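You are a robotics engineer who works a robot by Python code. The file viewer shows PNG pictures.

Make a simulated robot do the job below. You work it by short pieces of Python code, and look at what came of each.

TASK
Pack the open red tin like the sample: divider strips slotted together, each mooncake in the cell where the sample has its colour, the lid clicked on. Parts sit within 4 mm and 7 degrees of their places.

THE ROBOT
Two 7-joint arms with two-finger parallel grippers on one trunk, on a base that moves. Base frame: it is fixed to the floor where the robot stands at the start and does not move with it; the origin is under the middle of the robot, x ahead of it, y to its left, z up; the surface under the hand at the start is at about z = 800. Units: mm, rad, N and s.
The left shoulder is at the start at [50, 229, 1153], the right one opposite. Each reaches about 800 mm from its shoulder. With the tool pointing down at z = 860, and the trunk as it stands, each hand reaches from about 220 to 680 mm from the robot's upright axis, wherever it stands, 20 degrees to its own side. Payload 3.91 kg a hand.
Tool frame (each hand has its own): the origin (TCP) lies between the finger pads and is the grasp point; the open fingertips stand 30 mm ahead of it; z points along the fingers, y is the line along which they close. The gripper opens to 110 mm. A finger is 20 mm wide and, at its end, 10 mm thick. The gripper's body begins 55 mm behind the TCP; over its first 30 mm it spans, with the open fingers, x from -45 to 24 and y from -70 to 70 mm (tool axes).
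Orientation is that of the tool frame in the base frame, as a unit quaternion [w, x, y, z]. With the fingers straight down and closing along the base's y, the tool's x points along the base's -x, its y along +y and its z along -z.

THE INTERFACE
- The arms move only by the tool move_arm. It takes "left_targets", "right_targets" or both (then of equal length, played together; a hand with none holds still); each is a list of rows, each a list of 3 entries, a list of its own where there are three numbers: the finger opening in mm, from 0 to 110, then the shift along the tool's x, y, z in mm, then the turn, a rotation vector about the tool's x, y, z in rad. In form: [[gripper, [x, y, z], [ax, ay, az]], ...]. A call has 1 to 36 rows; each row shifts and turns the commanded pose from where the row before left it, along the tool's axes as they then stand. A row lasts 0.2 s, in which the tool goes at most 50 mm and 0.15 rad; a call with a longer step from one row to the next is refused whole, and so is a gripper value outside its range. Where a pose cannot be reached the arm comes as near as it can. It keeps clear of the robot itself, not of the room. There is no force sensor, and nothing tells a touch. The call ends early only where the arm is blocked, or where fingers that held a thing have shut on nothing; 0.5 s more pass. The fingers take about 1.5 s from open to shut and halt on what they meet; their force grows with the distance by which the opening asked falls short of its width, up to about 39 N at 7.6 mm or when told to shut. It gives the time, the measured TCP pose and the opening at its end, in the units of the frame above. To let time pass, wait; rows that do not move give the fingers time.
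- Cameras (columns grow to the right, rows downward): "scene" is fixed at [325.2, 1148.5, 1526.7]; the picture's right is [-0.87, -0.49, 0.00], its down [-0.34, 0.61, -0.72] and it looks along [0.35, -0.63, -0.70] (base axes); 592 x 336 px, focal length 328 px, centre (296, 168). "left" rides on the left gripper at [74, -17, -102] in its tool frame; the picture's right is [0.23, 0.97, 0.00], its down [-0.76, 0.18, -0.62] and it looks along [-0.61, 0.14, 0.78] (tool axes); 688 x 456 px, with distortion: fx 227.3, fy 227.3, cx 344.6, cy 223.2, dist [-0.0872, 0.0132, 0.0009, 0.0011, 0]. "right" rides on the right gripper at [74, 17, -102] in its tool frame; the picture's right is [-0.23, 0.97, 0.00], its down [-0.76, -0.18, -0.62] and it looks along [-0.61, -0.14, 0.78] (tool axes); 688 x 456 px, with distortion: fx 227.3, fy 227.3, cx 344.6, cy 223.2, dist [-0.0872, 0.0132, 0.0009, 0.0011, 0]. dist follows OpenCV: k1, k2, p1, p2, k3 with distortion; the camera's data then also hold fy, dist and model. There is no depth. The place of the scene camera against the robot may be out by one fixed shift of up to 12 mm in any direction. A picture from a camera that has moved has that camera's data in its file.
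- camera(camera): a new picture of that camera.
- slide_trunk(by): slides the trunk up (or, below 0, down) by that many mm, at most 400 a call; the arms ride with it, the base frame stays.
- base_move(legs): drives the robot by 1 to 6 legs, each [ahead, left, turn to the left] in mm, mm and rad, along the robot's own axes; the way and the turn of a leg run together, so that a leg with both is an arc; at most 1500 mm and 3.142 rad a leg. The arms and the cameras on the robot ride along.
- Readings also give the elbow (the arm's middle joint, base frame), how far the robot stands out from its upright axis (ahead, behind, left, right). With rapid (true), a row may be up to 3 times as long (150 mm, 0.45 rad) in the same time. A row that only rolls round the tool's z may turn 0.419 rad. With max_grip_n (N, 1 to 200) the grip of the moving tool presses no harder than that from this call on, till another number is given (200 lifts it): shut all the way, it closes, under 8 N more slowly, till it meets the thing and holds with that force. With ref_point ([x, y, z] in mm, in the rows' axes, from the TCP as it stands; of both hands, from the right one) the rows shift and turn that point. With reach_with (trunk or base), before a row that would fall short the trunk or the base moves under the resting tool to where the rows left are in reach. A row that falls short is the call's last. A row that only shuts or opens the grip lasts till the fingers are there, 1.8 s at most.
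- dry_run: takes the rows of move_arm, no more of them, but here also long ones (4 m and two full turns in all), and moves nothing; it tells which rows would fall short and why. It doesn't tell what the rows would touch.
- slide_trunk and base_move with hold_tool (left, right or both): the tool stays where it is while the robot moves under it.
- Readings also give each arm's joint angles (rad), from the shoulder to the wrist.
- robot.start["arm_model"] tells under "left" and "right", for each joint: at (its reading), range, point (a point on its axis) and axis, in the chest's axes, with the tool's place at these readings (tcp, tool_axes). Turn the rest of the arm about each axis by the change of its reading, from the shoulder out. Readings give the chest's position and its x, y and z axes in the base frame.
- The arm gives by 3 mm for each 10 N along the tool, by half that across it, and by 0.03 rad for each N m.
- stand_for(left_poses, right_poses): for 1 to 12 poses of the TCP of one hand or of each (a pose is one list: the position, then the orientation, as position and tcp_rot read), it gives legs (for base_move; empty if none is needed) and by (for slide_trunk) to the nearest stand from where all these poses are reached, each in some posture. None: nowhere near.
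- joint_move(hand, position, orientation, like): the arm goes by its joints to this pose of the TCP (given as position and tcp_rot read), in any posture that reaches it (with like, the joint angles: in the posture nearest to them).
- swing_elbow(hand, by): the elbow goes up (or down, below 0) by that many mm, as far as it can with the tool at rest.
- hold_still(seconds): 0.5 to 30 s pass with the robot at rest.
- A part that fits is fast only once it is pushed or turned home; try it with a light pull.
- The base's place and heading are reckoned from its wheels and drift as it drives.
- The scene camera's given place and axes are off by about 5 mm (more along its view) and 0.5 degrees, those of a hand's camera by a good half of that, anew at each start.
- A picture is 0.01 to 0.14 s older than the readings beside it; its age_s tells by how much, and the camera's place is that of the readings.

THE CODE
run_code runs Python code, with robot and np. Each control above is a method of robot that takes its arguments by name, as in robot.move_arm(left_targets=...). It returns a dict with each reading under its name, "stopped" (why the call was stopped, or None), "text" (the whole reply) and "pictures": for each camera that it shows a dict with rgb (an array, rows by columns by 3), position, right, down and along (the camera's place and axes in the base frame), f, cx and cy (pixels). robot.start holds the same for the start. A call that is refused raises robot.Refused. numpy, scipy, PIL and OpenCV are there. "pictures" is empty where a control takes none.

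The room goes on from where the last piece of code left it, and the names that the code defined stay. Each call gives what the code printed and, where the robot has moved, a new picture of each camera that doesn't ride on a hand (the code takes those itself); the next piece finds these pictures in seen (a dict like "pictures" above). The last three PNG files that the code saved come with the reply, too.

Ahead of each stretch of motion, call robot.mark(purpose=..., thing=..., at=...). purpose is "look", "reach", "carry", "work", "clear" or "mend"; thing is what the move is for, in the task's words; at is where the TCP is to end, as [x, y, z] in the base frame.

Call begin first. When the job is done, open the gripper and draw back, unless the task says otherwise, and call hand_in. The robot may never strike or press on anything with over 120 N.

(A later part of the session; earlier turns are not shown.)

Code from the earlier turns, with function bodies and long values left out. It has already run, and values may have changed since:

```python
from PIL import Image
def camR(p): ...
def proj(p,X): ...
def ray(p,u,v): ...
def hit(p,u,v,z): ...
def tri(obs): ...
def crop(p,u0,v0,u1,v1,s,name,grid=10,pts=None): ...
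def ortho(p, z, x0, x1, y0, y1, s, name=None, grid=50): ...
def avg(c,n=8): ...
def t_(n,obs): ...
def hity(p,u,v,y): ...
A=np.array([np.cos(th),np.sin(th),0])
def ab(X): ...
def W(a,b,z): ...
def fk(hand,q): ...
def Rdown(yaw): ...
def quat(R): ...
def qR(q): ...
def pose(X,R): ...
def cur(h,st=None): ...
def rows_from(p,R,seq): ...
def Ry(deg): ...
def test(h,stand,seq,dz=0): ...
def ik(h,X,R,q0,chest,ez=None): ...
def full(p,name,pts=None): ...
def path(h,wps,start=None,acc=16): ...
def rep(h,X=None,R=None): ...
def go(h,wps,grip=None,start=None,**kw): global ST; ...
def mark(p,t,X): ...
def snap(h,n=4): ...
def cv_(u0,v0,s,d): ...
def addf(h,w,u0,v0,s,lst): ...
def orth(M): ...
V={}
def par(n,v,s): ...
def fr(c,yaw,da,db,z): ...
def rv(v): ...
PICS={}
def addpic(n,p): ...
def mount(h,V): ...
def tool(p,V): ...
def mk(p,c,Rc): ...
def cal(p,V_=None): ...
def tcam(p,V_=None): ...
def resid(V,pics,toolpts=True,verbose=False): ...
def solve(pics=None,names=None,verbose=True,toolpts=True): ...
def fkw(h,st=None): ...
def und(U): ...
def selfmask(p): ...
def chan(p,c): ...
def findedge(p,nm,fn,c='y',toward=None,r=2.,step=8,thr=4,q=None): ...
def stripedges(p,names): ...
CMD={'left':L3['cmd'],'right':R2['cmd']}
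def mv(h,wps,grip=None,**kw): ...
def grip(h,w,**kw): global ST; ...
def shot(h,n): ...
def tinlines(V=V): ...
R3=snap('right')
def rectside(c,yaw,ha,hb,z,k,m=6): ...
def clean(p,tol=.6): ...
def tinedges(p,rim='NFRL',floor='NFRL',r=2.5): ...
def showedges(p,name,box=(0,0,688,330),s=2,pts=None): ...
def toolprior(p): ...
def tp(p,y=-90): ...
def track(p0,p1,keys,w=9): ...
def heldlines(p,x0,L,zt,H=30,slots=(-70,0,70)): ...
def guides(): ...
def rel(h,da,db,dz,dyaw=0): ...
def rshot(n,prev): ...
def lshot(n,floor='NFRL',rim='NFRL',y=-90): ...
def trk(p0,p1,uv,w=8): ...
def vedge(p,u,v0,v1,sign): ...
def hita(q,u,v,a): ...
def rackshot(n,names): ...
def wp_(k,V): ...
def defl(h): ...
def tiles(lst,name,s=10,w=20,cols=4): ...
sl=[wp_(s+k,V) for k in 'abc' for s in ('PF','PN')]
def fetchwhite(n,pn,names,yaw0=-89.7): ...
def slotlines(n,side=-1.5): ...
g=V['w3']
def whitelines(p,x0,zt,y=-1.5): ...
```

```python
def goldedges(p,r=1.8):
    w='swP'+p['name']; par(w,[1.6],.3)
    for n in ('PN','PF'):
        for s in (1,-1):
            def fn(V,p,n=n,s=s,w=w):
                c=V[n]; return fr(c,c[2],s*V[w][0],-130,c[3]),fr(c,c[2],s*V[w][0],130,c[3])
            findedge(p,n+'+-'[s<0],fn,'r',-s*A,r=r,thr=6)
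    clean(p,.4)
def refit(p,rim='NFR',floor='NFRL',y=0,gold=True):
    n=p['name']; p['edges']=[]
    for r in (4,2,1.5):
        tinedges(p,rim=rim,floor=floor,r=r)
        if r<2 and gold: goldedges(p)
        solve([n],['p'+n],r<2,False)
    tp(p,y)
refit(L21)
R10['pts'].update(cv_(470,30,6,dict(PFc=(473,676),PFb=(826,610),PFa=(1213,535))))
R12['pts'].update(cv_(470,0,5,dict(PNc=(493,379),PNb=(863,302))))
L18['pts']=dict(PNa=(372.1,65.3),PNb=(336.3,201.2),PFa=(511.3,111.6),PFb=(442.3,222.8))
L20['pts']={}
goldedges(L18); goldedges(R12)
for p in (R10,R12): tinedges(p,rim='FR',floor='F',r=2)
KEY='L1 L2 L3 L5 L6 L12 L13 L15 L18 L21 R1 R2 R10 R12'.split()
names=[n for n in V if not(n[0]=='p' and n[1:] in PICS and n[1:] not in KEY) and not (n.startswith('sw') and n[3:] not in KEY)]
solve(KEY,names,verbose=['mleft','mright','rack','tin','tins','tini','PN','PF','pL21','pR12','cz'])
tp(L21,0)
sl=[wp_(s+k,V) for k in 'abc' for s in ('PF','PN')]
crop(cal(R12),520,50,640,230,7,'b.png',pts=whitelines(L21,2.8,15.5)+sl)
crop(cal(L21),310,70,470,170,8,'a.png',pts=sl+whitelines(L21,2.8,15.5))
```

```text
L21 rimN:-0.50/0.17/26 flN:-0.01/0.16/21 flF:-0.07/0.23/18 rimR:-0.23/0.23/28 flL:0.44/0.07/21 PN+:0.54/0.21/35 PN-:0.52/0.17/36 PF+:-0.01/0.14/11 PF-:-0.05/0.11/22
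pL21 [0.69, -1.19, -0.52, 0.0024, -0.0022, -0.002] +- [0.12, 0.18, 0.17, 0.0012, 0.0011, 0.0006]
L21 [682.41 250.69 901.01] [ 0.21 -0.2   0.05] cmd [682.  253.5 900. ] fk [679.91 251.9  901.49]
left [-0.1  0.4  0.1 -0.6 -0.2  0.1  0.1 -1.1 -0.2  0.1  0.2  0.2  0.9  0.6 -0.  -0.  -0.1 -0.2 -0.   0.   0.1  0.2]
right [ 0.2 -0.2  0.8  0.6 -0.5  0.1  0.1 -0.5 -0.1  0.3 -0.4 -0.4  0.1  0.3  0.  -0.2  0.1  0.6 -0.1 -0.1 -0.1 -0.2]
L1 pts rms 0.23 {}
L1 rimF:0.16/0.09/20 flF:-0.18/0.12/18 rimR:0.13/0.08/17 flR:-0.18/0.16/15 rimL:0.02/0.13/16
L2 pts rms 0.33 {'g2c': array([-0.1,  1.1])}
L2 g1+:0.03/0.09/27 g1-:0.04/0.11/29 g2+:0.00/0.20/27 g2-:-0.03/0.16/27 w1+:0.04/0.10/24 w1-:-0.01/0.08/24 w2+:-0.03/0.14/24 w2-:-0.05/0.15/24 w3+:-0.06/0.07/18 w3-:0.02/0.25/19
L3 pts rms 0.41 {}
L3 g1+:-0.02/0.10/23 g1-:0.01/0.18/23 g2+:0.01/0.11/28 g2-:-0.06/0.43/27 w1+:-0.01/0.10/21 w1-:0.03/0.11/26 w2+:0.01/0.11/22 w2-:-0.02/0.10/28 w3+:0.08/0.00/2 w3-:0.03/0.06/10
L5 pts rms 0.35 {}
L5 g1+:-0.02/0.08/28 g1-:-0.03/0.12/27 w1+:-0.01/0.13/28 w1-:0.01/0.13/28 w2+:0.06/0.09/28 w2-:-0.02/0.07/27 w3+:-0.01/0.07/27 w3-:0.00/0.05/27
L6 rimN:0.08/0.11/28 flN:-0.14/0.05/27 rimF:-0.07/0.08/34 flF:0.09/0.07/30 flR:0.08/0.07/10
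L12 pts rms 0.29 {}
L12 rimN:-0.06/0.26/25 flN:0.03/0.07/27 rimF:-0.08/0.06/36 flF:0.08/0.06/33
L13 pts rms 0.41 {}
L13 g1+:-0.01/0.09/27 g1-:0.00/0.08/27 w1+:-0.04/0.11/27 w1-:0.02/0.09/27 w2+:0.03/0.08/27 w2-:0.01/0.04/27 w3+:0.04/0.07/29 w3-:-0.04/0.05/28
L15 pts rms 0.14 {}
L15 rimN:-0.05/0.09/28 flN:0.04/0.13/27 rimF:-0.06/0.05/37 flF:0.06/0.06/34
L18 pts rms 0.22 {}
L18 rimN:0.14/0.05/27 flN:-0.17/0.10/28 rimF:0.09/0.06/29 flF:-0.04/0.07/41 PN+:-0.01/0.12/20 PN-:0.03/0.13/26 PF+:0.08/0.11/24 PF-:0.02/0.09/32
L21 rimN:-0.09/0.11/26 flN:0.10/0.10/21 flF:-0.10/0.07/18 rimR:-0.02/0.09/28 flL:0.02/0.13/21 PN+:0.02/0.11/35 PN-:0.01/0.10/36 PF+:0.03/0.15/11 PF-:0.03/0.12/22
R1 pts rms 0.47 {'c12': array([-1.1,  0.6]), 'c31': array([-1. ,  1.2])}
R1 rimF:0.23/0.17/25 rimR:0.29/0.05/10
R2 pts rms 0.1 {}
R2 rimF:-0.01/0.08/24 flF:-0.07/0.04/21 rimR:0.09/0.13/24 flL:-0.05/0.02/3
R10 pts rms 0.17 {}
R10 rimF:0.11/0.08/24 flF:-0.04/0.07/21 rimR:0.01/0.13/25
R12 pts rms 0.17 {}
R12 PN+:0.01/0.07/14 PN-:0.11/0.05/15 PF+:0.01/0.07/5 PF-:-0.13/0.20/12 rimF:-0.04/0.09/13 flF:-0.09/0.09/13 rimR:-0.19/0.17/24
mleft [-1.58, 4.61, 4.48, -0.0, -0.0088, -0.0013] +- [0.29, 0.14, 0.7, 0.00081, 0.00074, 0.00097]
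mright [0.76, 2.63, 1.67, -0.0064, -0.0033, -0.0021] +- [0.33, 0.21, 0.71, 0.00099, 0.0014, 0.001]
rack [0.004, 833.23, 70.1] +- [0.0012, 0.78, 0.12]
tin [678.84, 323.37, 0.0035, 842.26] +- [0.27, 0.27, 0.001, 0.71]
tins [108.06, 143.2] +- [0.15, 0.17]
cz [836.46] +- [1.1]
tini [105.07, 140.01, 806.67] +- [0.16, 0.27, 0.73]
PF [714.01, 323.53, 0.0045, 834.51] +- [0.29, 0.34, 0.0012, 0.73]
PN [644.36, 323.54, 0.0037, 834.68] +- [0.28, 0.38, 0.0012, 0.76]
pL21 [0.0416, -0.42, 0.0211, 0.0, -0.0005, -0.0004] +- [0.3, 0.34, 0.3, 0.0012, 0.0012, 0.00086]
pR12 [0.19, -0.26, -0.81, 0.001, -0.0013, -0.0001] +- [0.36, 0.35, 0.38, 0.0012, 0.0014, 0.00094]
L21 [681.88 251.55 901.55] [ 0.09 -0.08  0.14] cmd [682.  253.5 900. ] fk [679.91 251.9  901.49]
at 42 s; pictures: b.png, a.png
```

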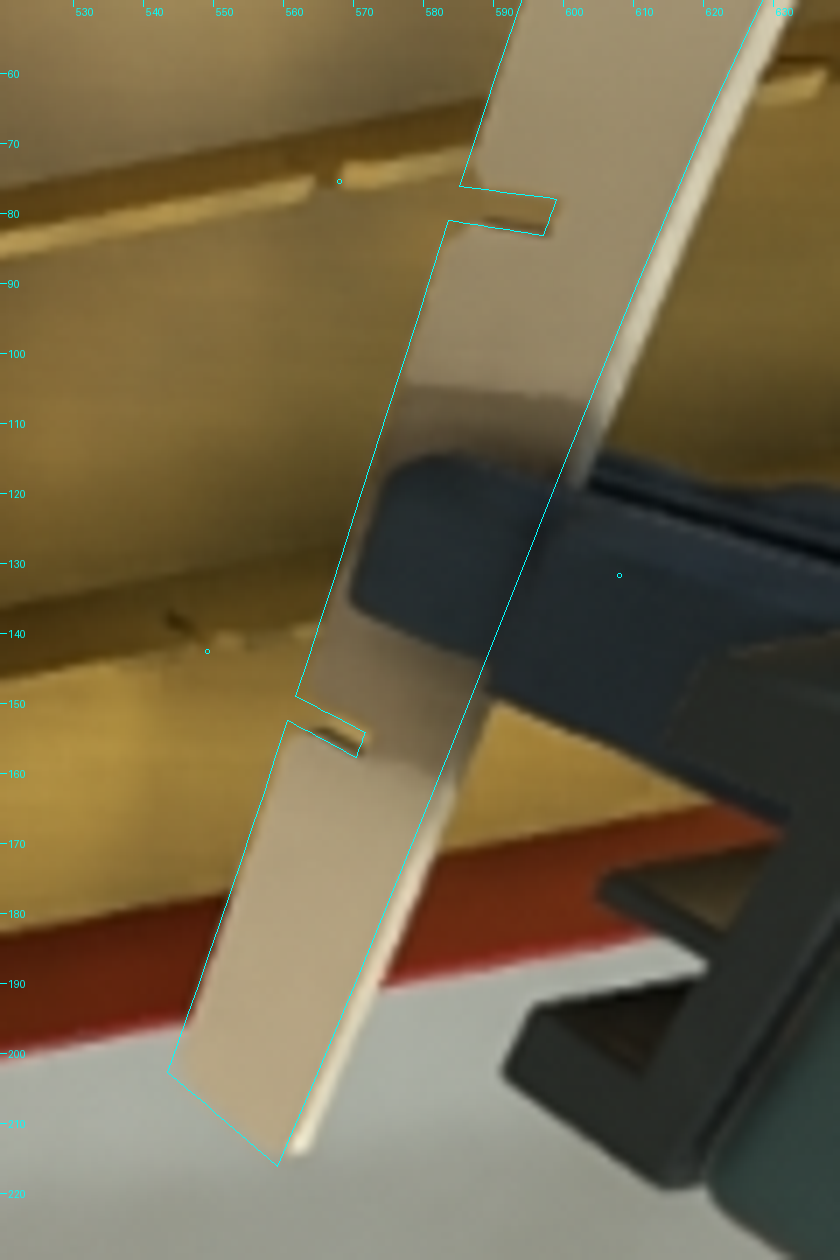

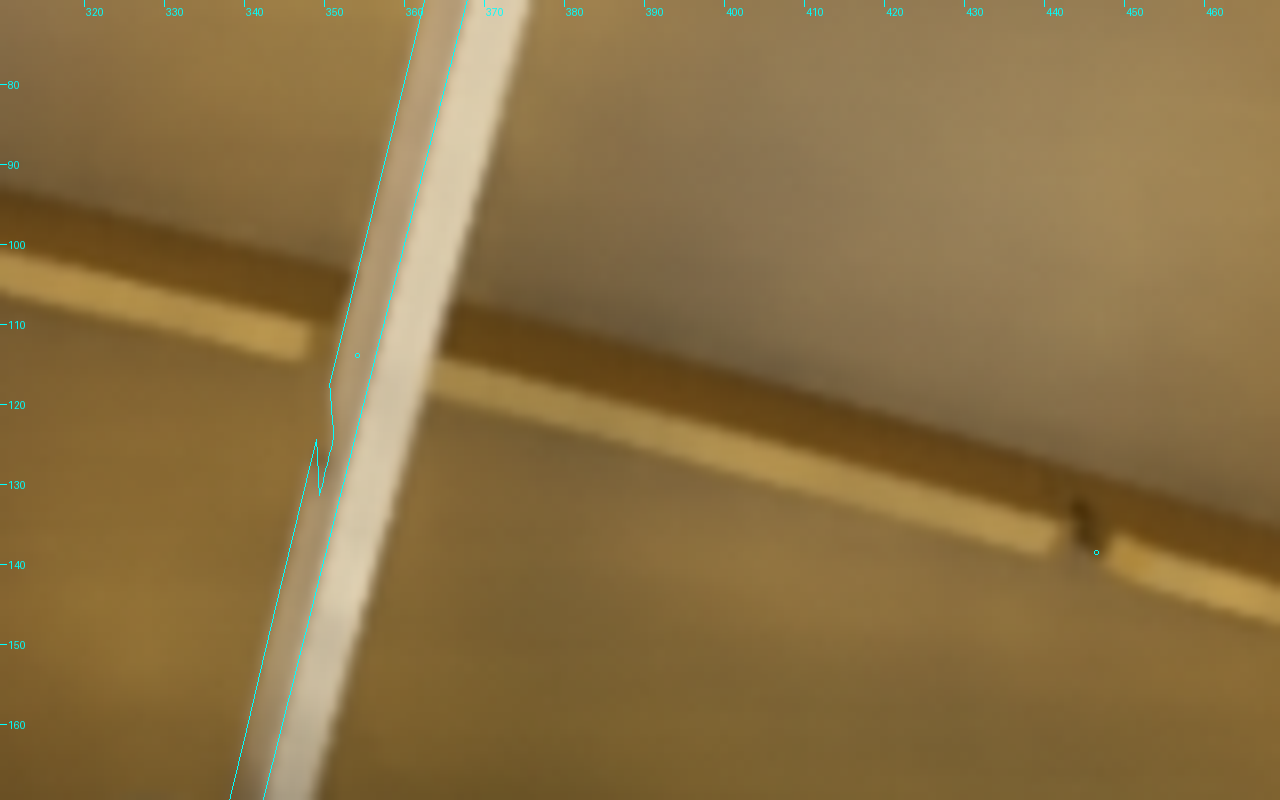

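```python
mv('left',[(W(682.2,255.2,890),Ry(0.15),0,8,3),(W(682.2,255.2,879),Ry(0.15),0,8,0)])
refit(shot('left','L22')); rshot('R13',R3)
crop(cal(R13),500,50,640,230,7,'b.png',pts=whitelines(L22,2.8,15.5)+sl)
```

```text
left ab [680.75 256.42 878.7 ] w 2.1 q [ 1.26  0.36 -1.55  2.    1.27 -1.61  1.78] stop None t 43.0 chest [303.0, 332.4, 1153.7]
   err [-1.45  1.22 -0.3 ] rot(deg) [ 0.11 -0.12 -0.19]
   fk-cmd [-2.87  0.75  0.58] [ 0.08 -0.03 -0.2 ]
L22 rimN:-0.15/0.09/22 flN:0.16/0.11/19 flF:-0.07/0.08/19 rimR:-0.07/0.11/27 flL:0.08/0.12/23 PN+:-0.03/0.14/37 PN-:0.03/0.10/39 PF+:0.14/0.12/10 PF-:0.01/0.09/24
pL22 [0.48, -0.85, -0.0607, -0.0003, 0.0002, -0.0002] +- [0.089, 0.15, 0.13, 0.00095, 0.00092, 0.00057]
L22 [681.09 255.13 879.75] [ 0.08 -0.06 -0.04] cmd [682.2 255.2 879. ] fk [679.33 255.95 879.58]
at 43 s; pictures: scene, b.png
```

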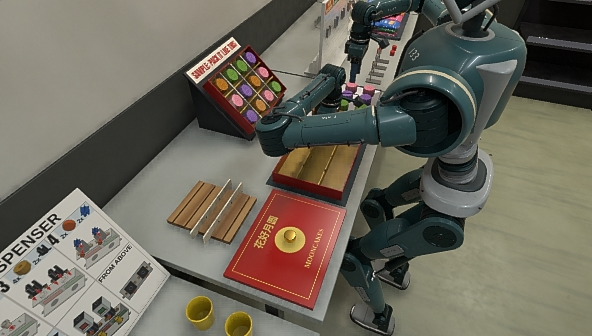

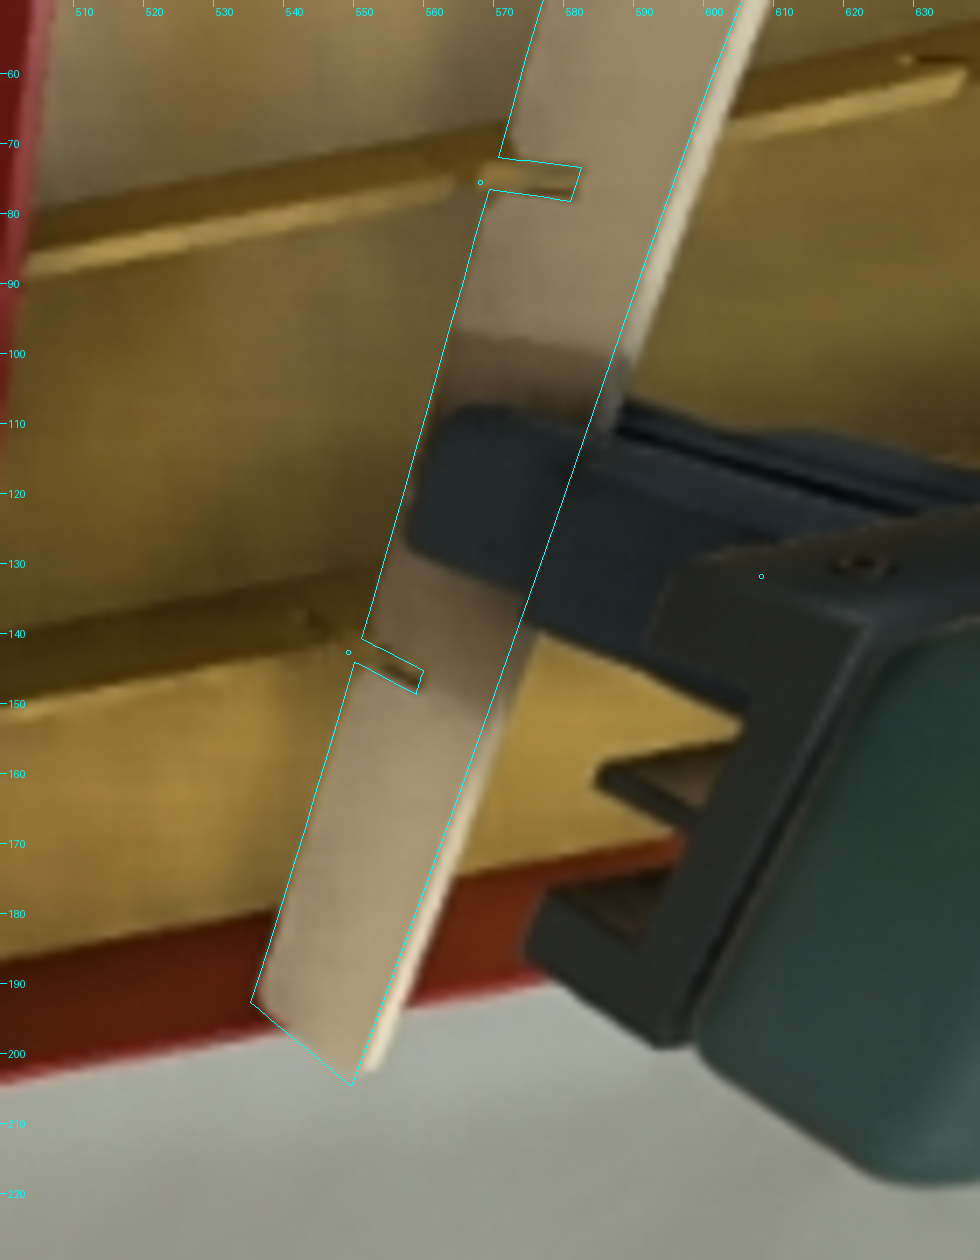

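```python
def seat(a,b,z0,yaw=0.2):
    mark('work','white divider strip',W(a,b,850))
    mv('left',[(W(a,b,z0-2),Ry(yaw),0,5,1.5),(W(a,b,862),Ry(yaw),0,6,0)])
    d=defl('left'); print(d)
    if d[0]<3.5 and d[1]<.7:
        mv('left',[(W(a,b,846),Ry(yaw),0,6,0)]); print(defl('left'))
seat(682.9,253.6,879)
refit(shot('left','L23')); rshot('R14',R3)
crop(cal(R14),480,30,640,230,7,'b.png',pts=whitelines(L23,2.8,15.5)+sl)
showedges(L23,'a.png',pts=sl)
```

```text
left ab [682.32 254.77 863.2 ] w 2.1 q [ 1.24  0.35 -1.58  1.98  1.24 -1.58  1.77] stop None t 44.1 chest [303.0, 332.3, 1153.7]
   err [-0.58  1.17  1.2 ] rot(deg) [ 0.11 -0.12 -0.24]
   fk-cmd [-2.2   0.96  1.64] [ 0.12 -0.06 -0.07]
(np.float64(1.4220350479222361), np.float64(0.14560394009204508))
left ab [681.26 254.42 849.2 ] w 2.1 q [ 1.21  0.35 -1.6   1.97  1.2  -1.56  1.76] stop None t 45.0 chest [302.8, 332.3, 1153.8]
   err [-1.64  0.82  3.2 ] rot(deg) [ 0.01  0.11 -0.35]
   fk-cmd [-2.92  0.8   3.36] [-0.01  0.04 -0.18]
(np.float64(3.2809578221820175), np.float64(0.18375627153204427))
L23 rimN:0.04/0.07/9 flN:0.28/0.07/18 rimR:0.08/0.28/27 flL:-0.25/0.28/22 PN+:-0.32/0.36/24 PN-:-0.39/0.27/28 PF+:0.12/0.10/11 PF-:-0.03/0.08/29
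pL23 [1.19, 0.68, 0.31, -0.0034, 0.0019, 0.0014] +- [0.09, 0.13, 0.13, 0.0011, 0.0011, 0.00076]
L23 [682.11 254.37 849.87] [-0.18  0.21  0.01] cmd [682.9 253.6 846. ] fk [679.98 254.4  849.36]
at 45 s; pictures: scene, b.png, a.png
```

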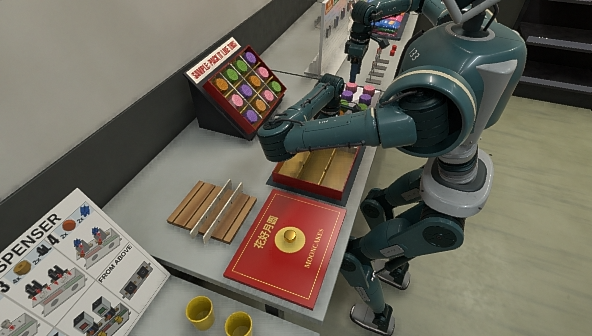

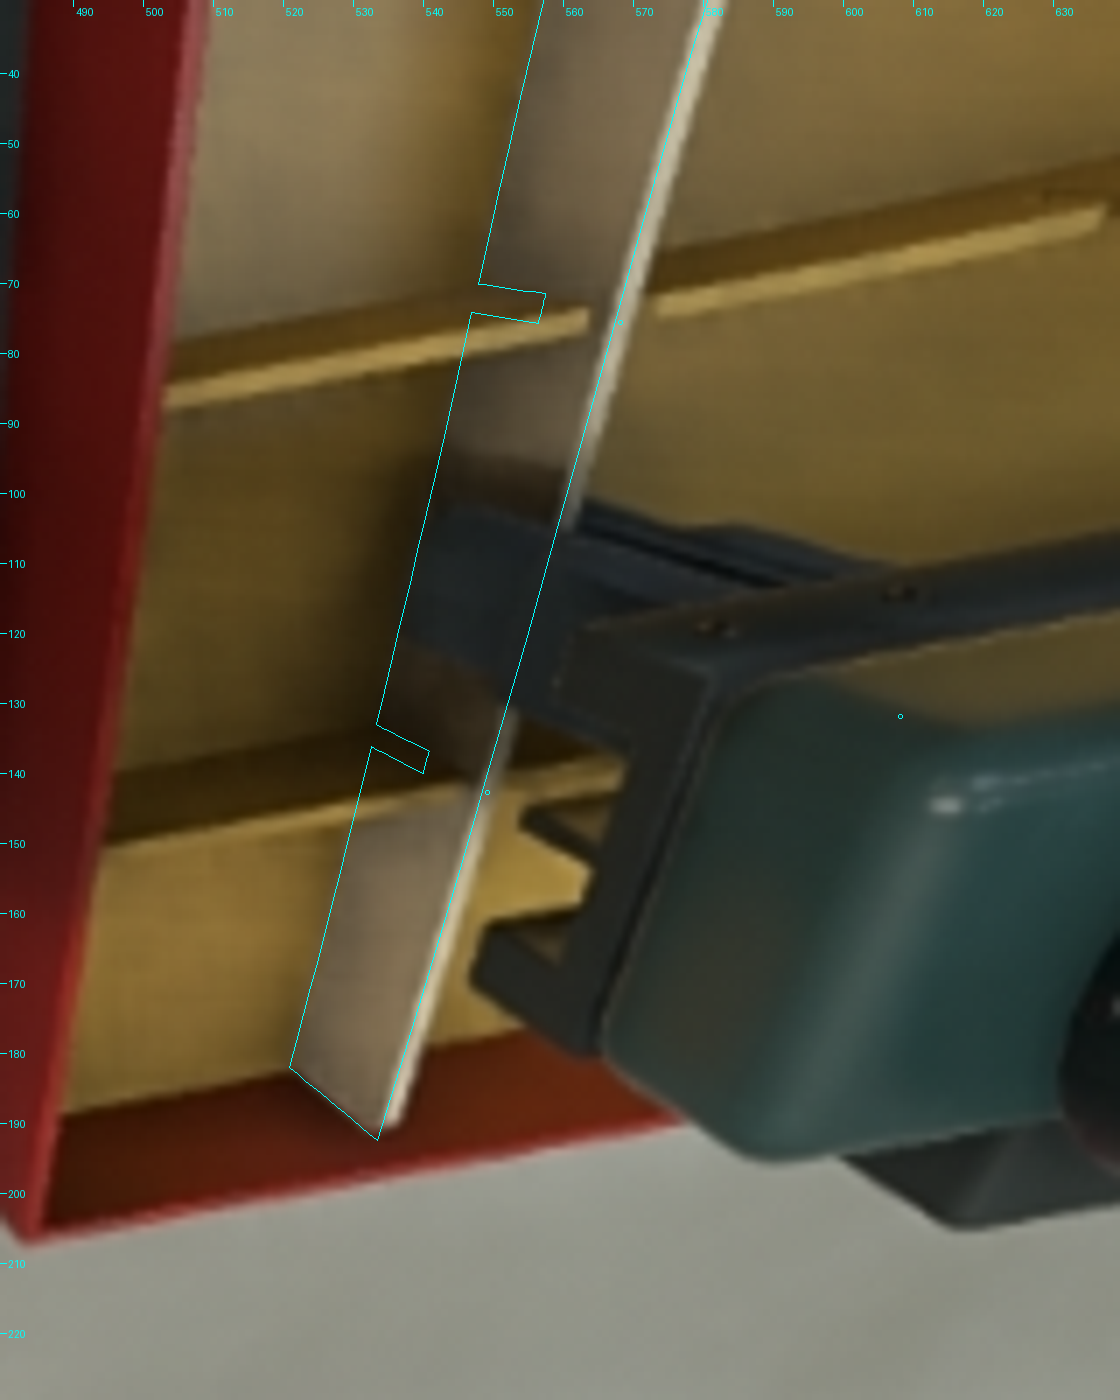

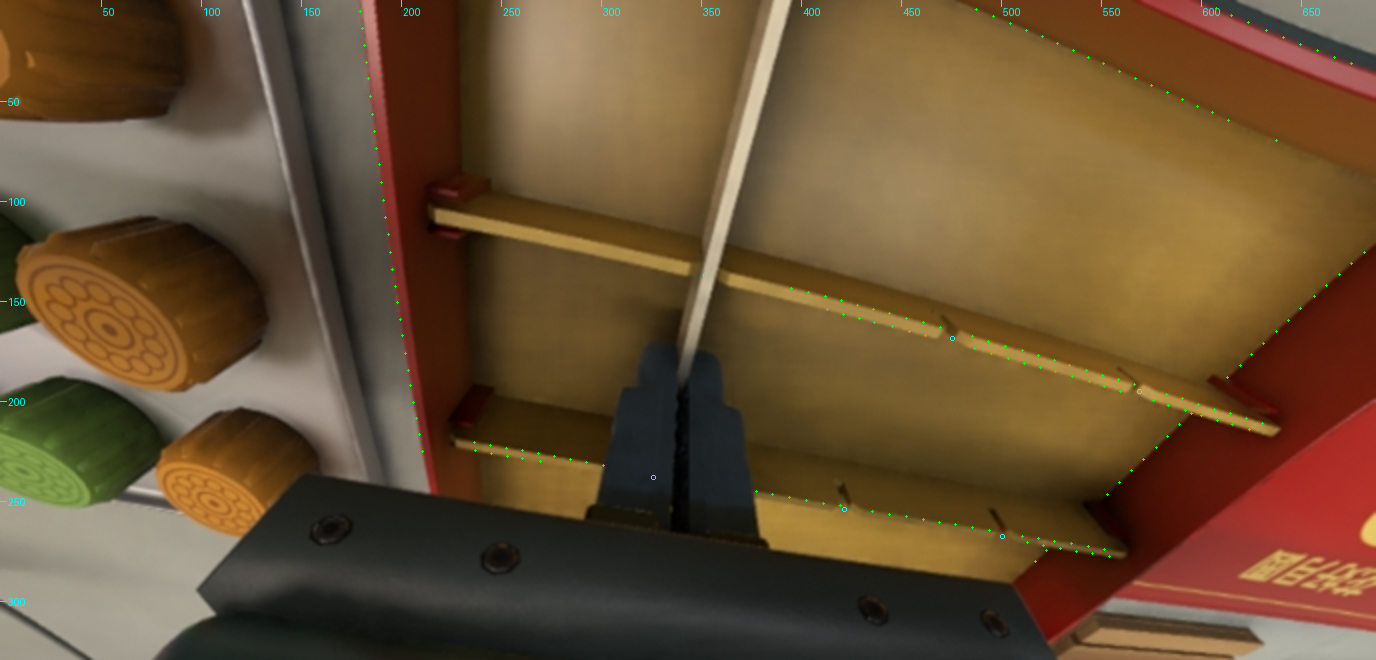

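```python
mark('clear','white divider strip',W(682.9,253.6,900))
grip('left',22)
print(V['w2'],V['w1'])
V['w2'][1]=V['w1'][1]-.3
def fetchwhite(n,pn,names):
    g=V[n]+[.5,.5]; p=ab(CMD['left'][0])
    mark('reach','white divider strip',W(g[0],g[1],848))
    mv('left',[(W(p[0],p[1],905),CMD['left'][1],22,25,25),(W(g[0],g[1],905),Ry(-89.8),22,45,30),(W(g[0],g[1],847.3),Ry(-89.8),22,14,0)])
    return rackshot(pn,names)
fetchwhite('w2','L24',['w1','w2'])
crop(cal(L24),180,0,530,280,4,'a.png',pts=slotlines('w1')+[[wp_(n+'e',V),wp_(n+'l',V)] for n in ['w1','w2']])
```

```text
left ab [681.12 253.43 847.3 ] w 22.1 q [ 1.21  0.35 -1.6   1.96  1.2  -1.56  1.76] stop None t 45.8 chest [303.0, 332.3, 1153.7]
   err [-1.78 -0.17  1.3 ] rot(deg) [ 0.01  0.11 -0.35]
   fk-cmd [-2.99  0.92  1.84] [ 0.03  0.14 -0.23]
[854.79 631.24] [892.86 631.76]
left ab [854.6  633.47 847.2 ] w 22.1 q [ 1.28  1.2  -1.55  1.58  1.46 -1.32 -1.03] stop None t 50.0 chest [304.4, 333.0, 1151.9]
   err [-0.69  1.51 -0.1 ] rot(deg) [0.01 0.16 0.1 ]
   fk-cmd [-0.86  2.18  0.57] [-0.09  0.17  0.2 ]
L24 w1+:-0.01/0.07/27 w1-:-0.04/0.12/26 w2+:0.02/0.07/31 w2-:0.02/0.10/30
pL24 [-0.32, -0.0468, 0.28, -0.0, -0.0001, 0.0007] +- [0.13, 0.59, 0.25, 0.0014, 0.0015, 0.001]
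swwL24 [1.62] +- [0.042]
L24 [854.27 633.3  848.04] [-0.06  0.17  0.39] cmd [855.29 631.96 847.3 ] fk [854.43 634.14 847.87]
at 50 s; pictures: scene, a.png
```

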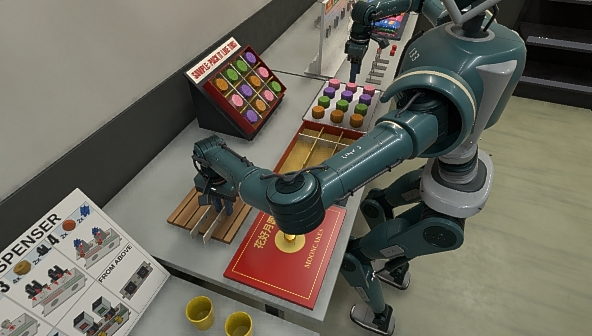

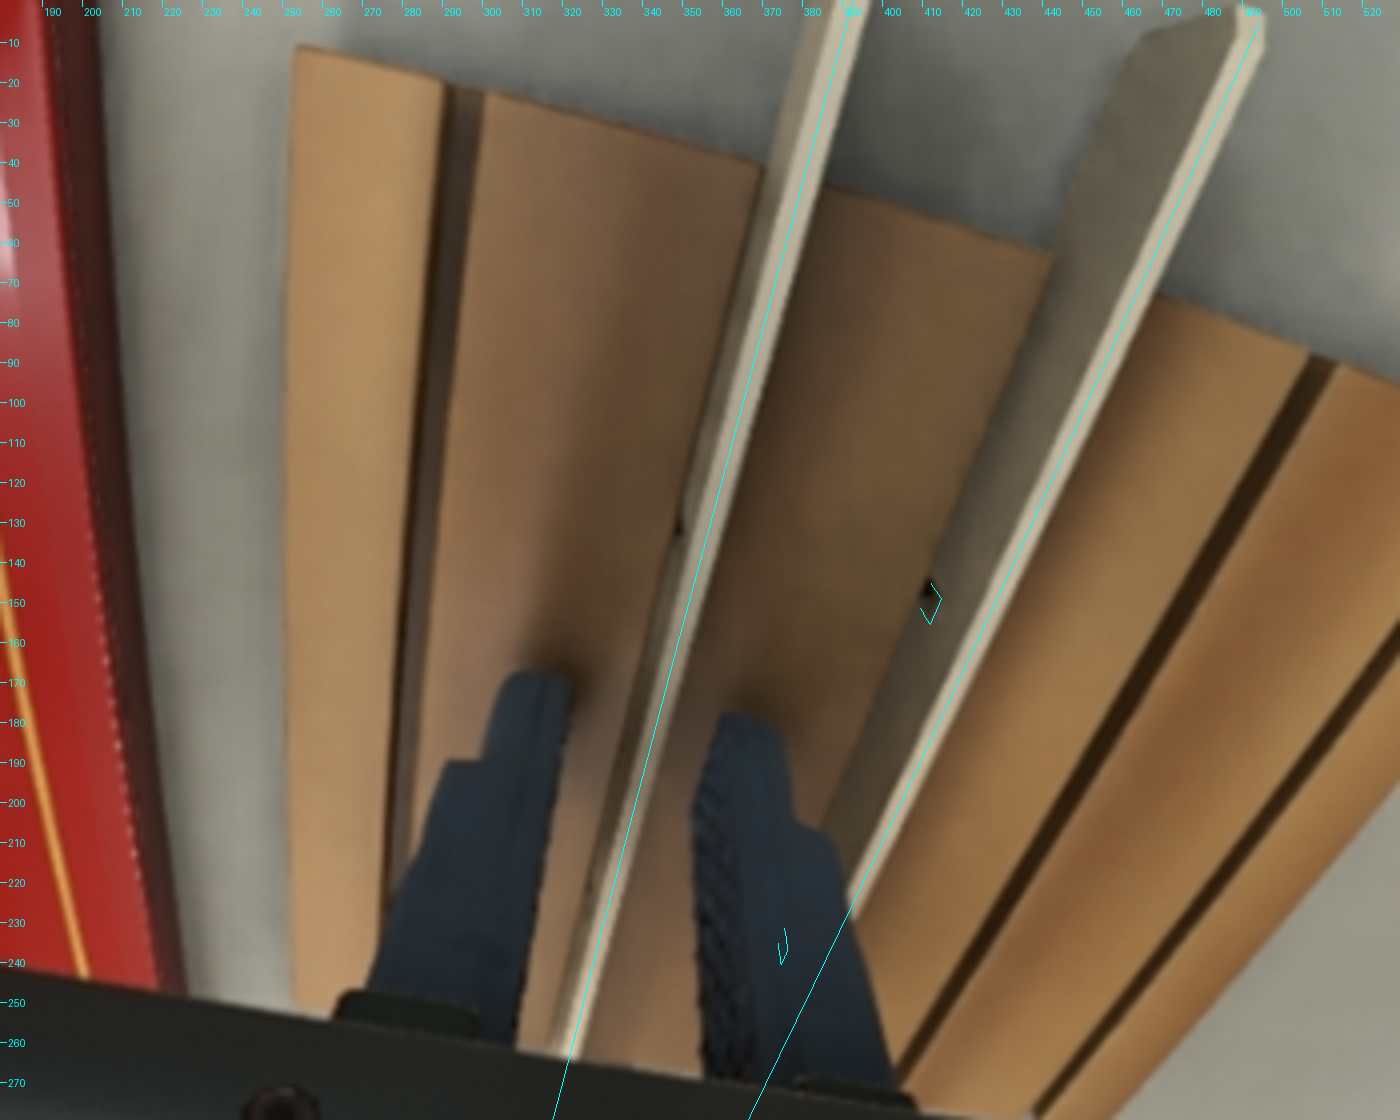

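```python
grip('left',0)
def carrywhite(a,b):
    p=ab(CMD['left'][0])
    mark('carry','white divider strip',W(a,b,850))
    mv('left',[(W(p[0],p[1],920),Ry(-89.8),0,22,35),(W(a,b,915),Ry(0.3),0,45,20),(W(a,b,889),Ry(0.3),0,10,0)])
carrywhite(677.8,323.5)
def goldfit(p,y=0,rim='NFR',floor='NFRL'):
    refit(p,gold=False,y=y,rim=rim,floor=floor); goldedges(p,2.5)
    for n in ('PN','PF'): par(n,V[n],[2,.01,.01,.01])
    solve([p['name']],['PN','PF'],True,False)
goldfit(shot('left','L25')); rshot('R15',R3)
sl=[wp_(s+k,V) for k in 'abc' for s in ('PF','PN')]
crop(cal(R15),540,10,688,210,6,'b.png',pts=whitelines(L25,-1.8,14.9)+sl)
showedges(L25,'a.png',pts=sl)
crop(cal(L25),310,70,470,170,8,'c.png',pts=sl+whitelines(L25,-1.8,14.9))
```

```text
left ab [854.35 632.49 849.  ] w 2.2 q [ 1.28  1.2  -1.55  1.58  1.46 -1.32 -1.02] stop None t 50.8 chest [304.4, 332.9, 1151.9]
   err [-0.94  0.54  1.7 ] rot(deg) [0.01 0.16 0.1 ]
   fk-cmd [-1.2   1.74  1.43] [-0.02  0.26  0.14]
left ab [675.9  325.03 890.9 ] w 2.2 q [ 1.31  0.59 -1.57  2.2   1.31 -1.58  1.75] stop None t 54.8 chest [304.4, 332.8, 1151.8]
   err [-1.9   1.53  1.9 ] rot(deg) [ 0.11 -0.01  0.  ]
   fk-cmd [-2.17  1.51  0.41] [0.1  0.11 0.02]
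L25 rimN:-0.06/0.10/19 flN:0.10/0.10/16 flF:-0.06/0.10/19 rimR:-0.03/0.11/28 flR:0.08/0.11/18 flL:-0.04/0.14/20
pL25 [0.17, -0.78, -0.1, -0.0012, 0.0001, 0.0013] +- [0.12, 0.26, 0.099, 0.0013, 0.00097, 0.00081]
L25 [676.56 324.02 890.32] [0.04 0.08 0.4 ] cmd [677.8 323.5 889. ] fk [675.63 325.01 889.41]
L25 rimN:-0.06/0.10/19 flN:0.10/0.10/16 flF:-0.06/0.10/19 rimR:-0.03/0.11/28 flR:0.08/0.11/18 flL:-0.04/0.14/20 PN+:0.04/0.12/40 PN-:-0.04/0.09/43 PF+:0.06/0.13/17 PF-:-0.06/0.10/28
PN [643.7, 323.54, -0.0006, 834.68] +- [0.076, 0.01, 0.00098, 0.01]
PF [713.49, 323.53, 0.0017, 834.51] +- [0.14, 0.01, 0.0016, 0.01]
at 55 s; pictures: scene, b.png, a.png, c.png
```

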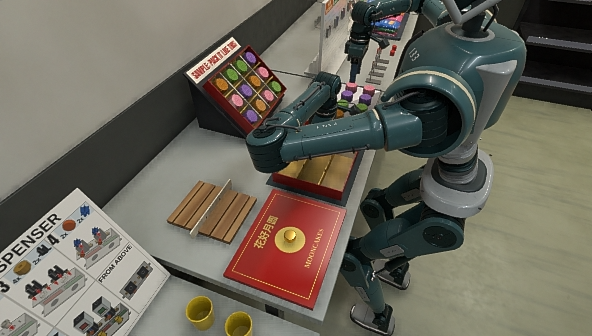

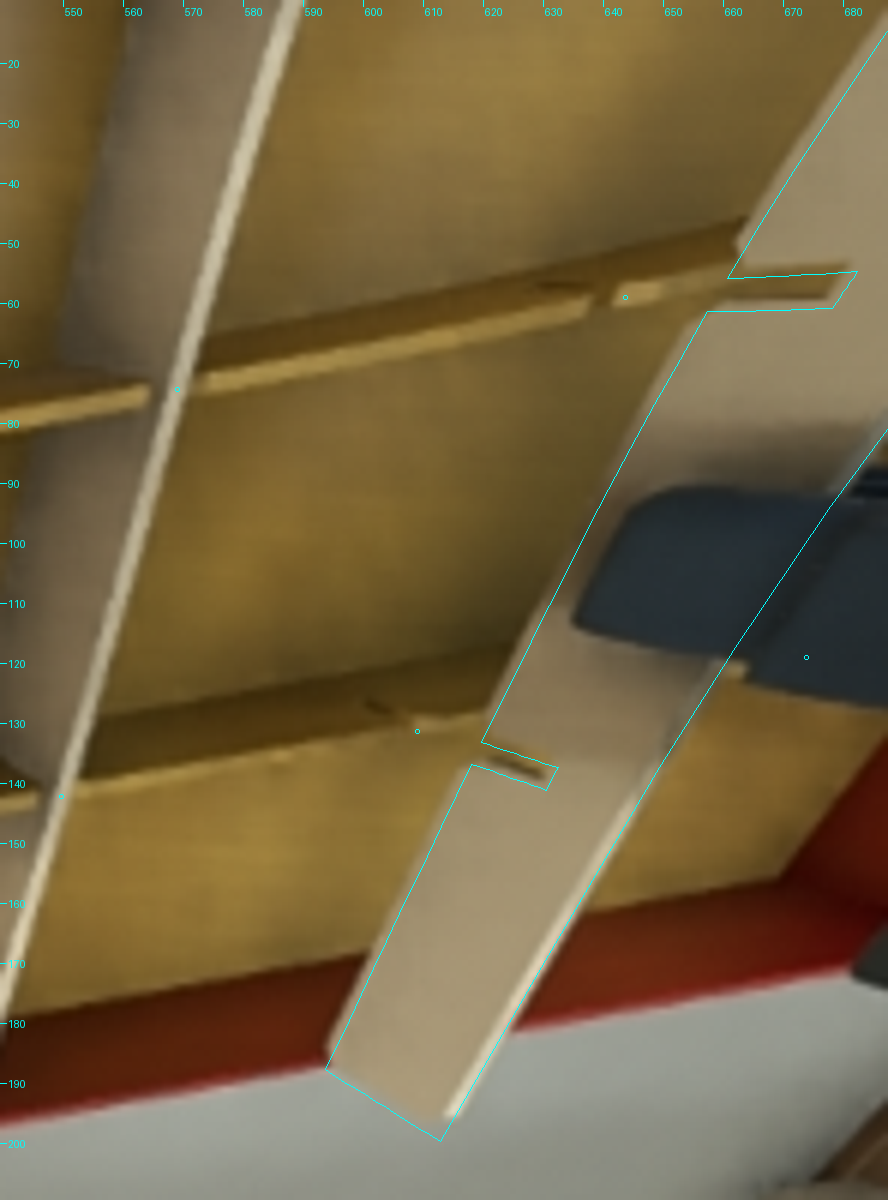

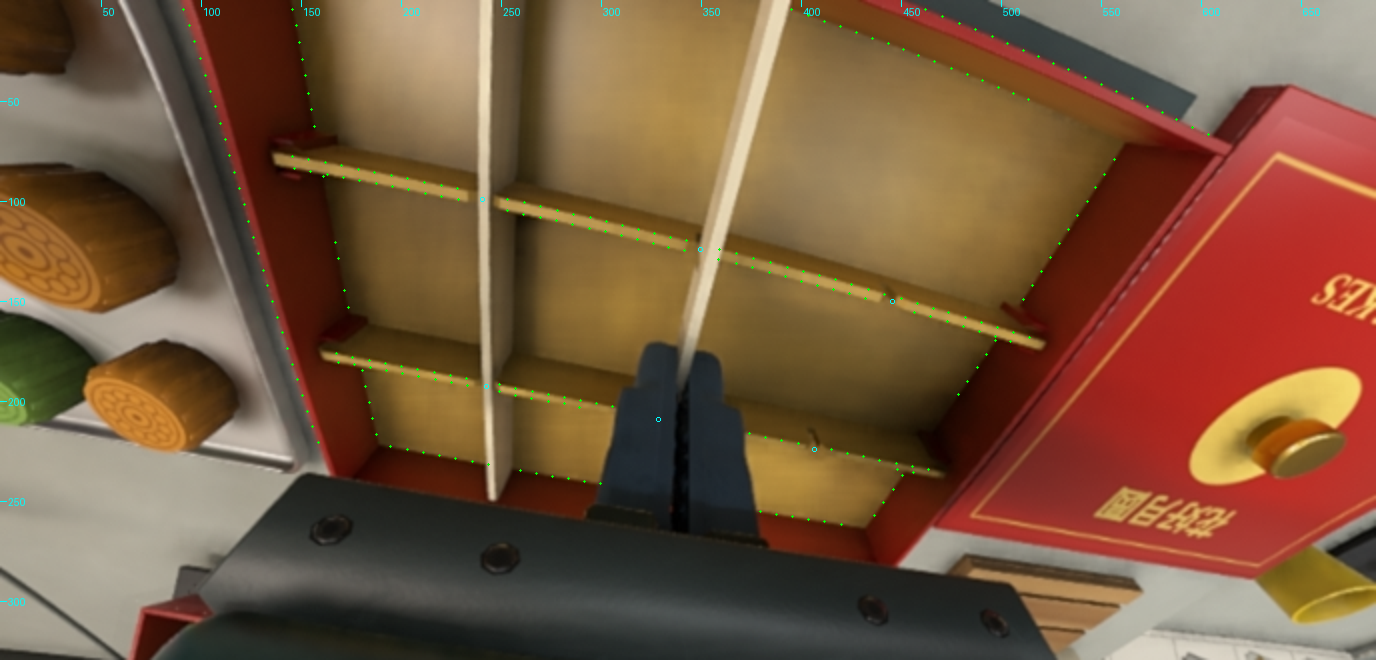

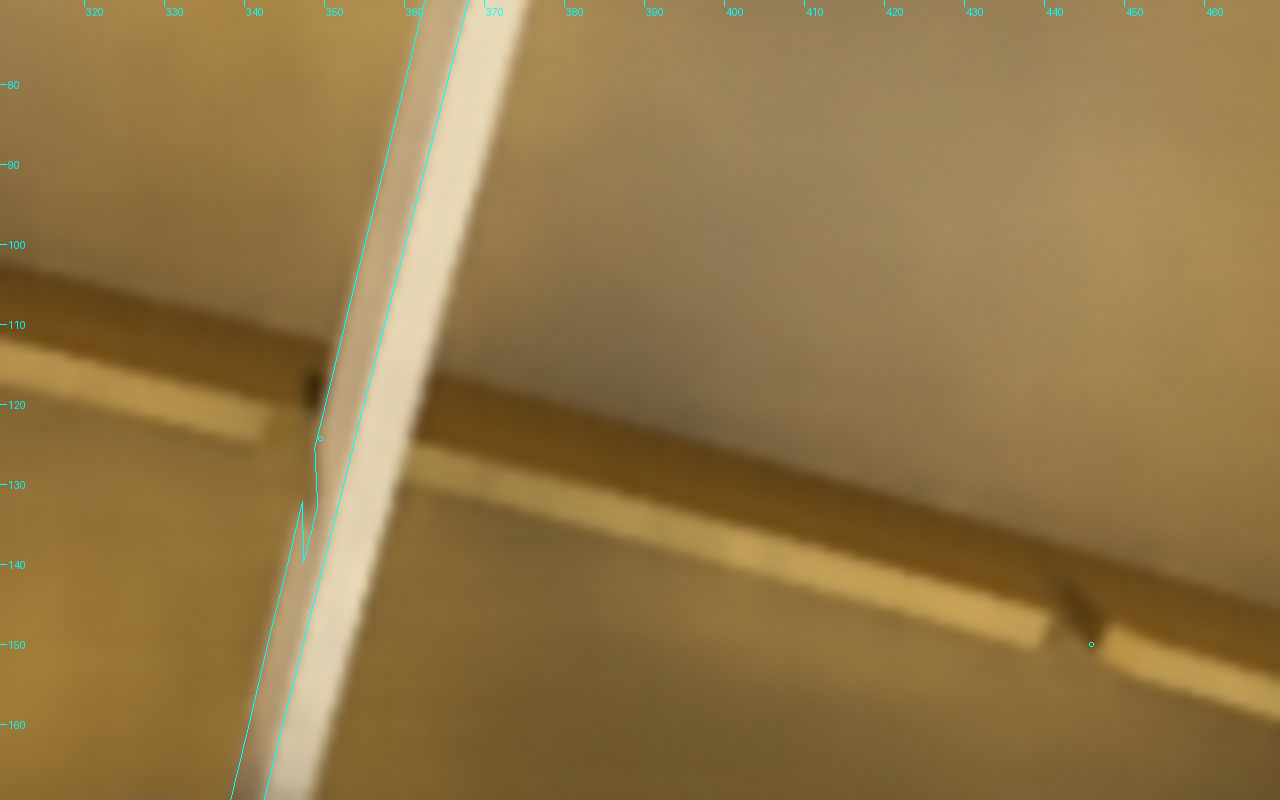

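```python
seat(678.5,323.4,889)
refit(shot('left','L26')); rshot('R16',R3)
crop(cal(R16),500,10,688,210,6,'b.png',pts=whitelines(L26,-1.5,14.9)+sl)
showedges(L26,'a.png',pts=sl)
```

```text
left ab [678.61 323.53 864.3 ] w 2.2 q [ 1.26  0.59 -1.61  2.16  1.24 -1.54  1.74] stop None t 56.2 chest [304.4, 333.0, 1151.9]
   err [0.11 0.13 2.3 ] rot(deg) [ 0.11 -0.01  0.1 ]
   fk-cmd [-0.04  1.33  1.12] [0.13 0.13 0.34]
(np.float64(1.7117998022903294), np.float64(0.38716513729197727))
left ab [677.08 323.45 848.8 ] w 2.2 q [ 1.23  0.59 -1.63  2.15  1.2  -1.52  1.73] stop None t 57.0 chest [304.2, 333.0, 1152.1]
   err [-1.42  0.05  2.8 ] rot(deg) [ 0.11 -0.12  0.22]
   fk-cmd [-0.49  0.28  4.03] [-0.05 -0.08  0.27]
(np.float64(3.4128375672974016), np.float64(0.282050476214178))
L26 rimN:-0.01/0.12/15 flN:0.24/0.07/14 rimR:-0.01/0.07/28 flR:0.12/0.08/20 flL:-0.17/0.22/20 PN+:-0.16/0.30/52 PN-:-0.24/0.32/53 PF+:0.03/0.11/19 PF-:-0.09/0.11/32
pL26 [0.36, -0.56, 0.33, 0.0012, 0.0016, -0.0004] +- [0.068, 0.18, 0.064, 0.00096, 0.00092, 0.00044]
L26 [678.29 322.54 850.38] [ 0.11 -0.02  0.42] cmd [678.5 323.4 846. ] fk [678.01 323.68 850.03]
at 57 s; pictures: scene, b.png, a.png
```

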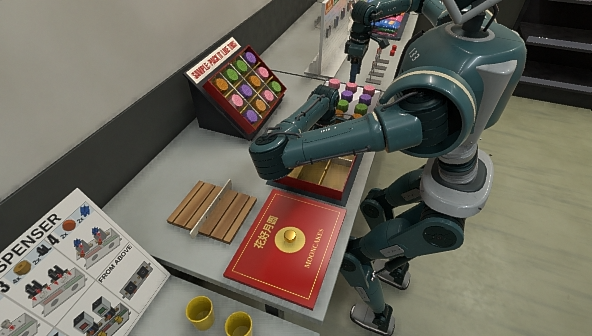

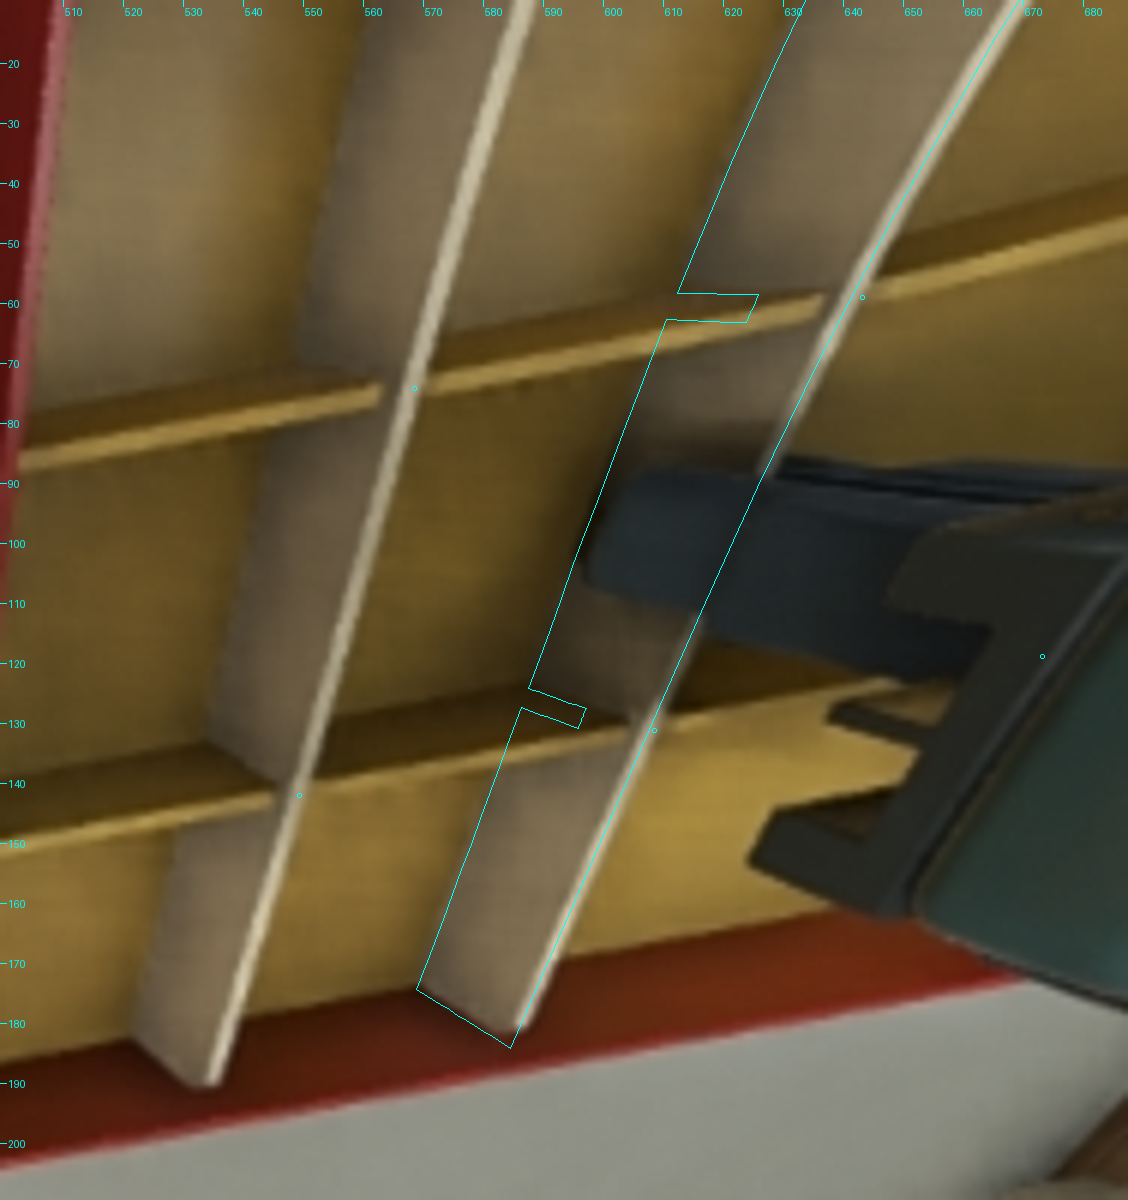

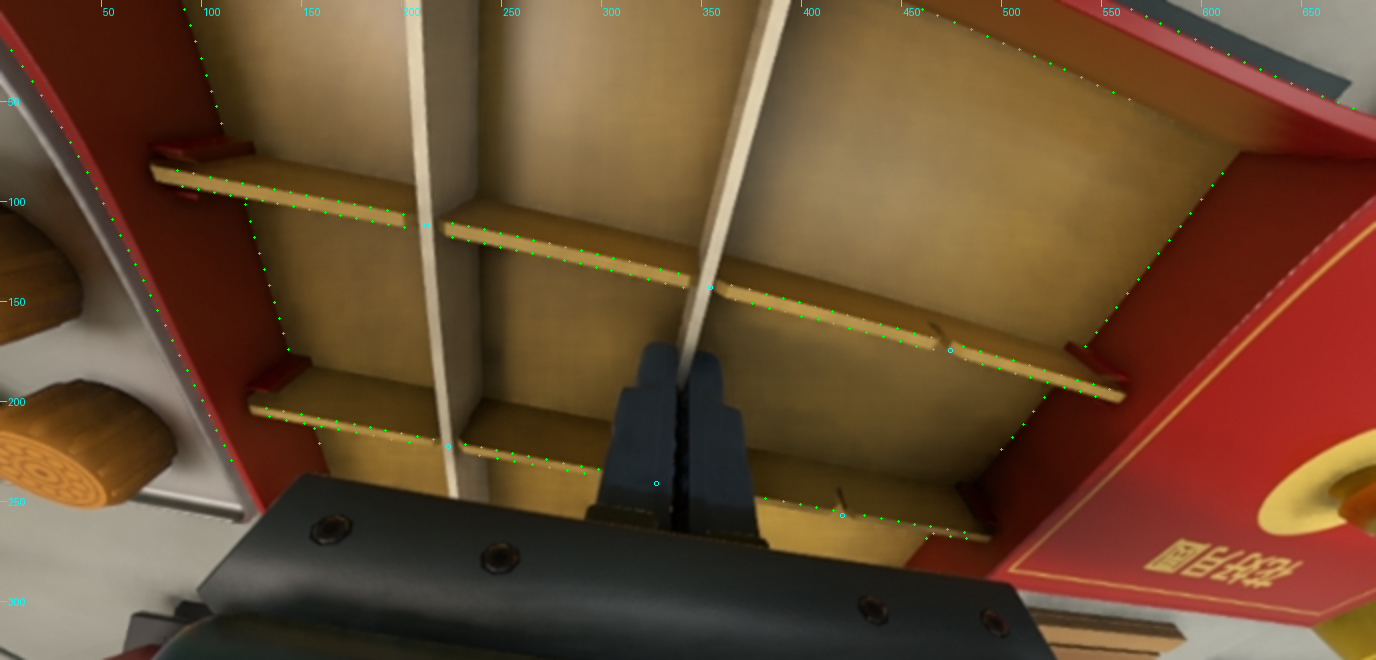

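```python
mark('clear','white divider strip',W(678.5,323.4,900))
grip('left',22)
fetchwhite('w1','L27',['w1'])
rk=[hit(cal(L24),180+x/4-.5,y/4-.5,813) for x,y in [(297,45),(1052,259),(1158,294),(1312,350)]]
crop(cal(L27),150,0,500,280,4,'a.png',pts=slotlines('w1')+rk)
```

```text
left ab [677.64 324.48 846.4 ] w 22.2 q [ 1.23  0.59 -1.63  2.15  1.19 -1.52  1.72] stop None t 57.8 chest [304.4, 332.9, 1151.9]
   err [-0.86  1.08  0.4 ] rot(deg) [-0.02 -0.23 -0.24]
   fk-cmd [-1.44  0.82  1.46] [ 0.08 -0.12 -0.25]
left ab [892.3  632.82 848.5 ] w 22.2 q [ 1.33  1.1  -1.59  1.41  1.5  -1.32 -1.1 ] stop None t 61.9 chest [304.8, 332.9, 1150.4]
   err [-1.07  0.56  1.2 ] rot(deg) [-0.32  0.02  0.17]
   fk-cmd [-1.6   1.43  0.57] [-0.19  0.11  0.16]
L27 w1+:0.01/0.07/31 w1-:0.00/0.09/30
pL27 [-0.56, -0.076, -0.0601, -0.0001, 0.0, 0.0005] +- [0.14, 0.6, 0.6, 0.0015, 0.0015, 0.0011]
swwL27 [1.62] +- [0.058]
L27 [891.86 632.38 848.73] [-0.26  0.06  0.39] cmd [893.36 632.26 847.3 ] fk [891.77 633.69 847.87]
at 62 s; pictures: scene, a.png
```

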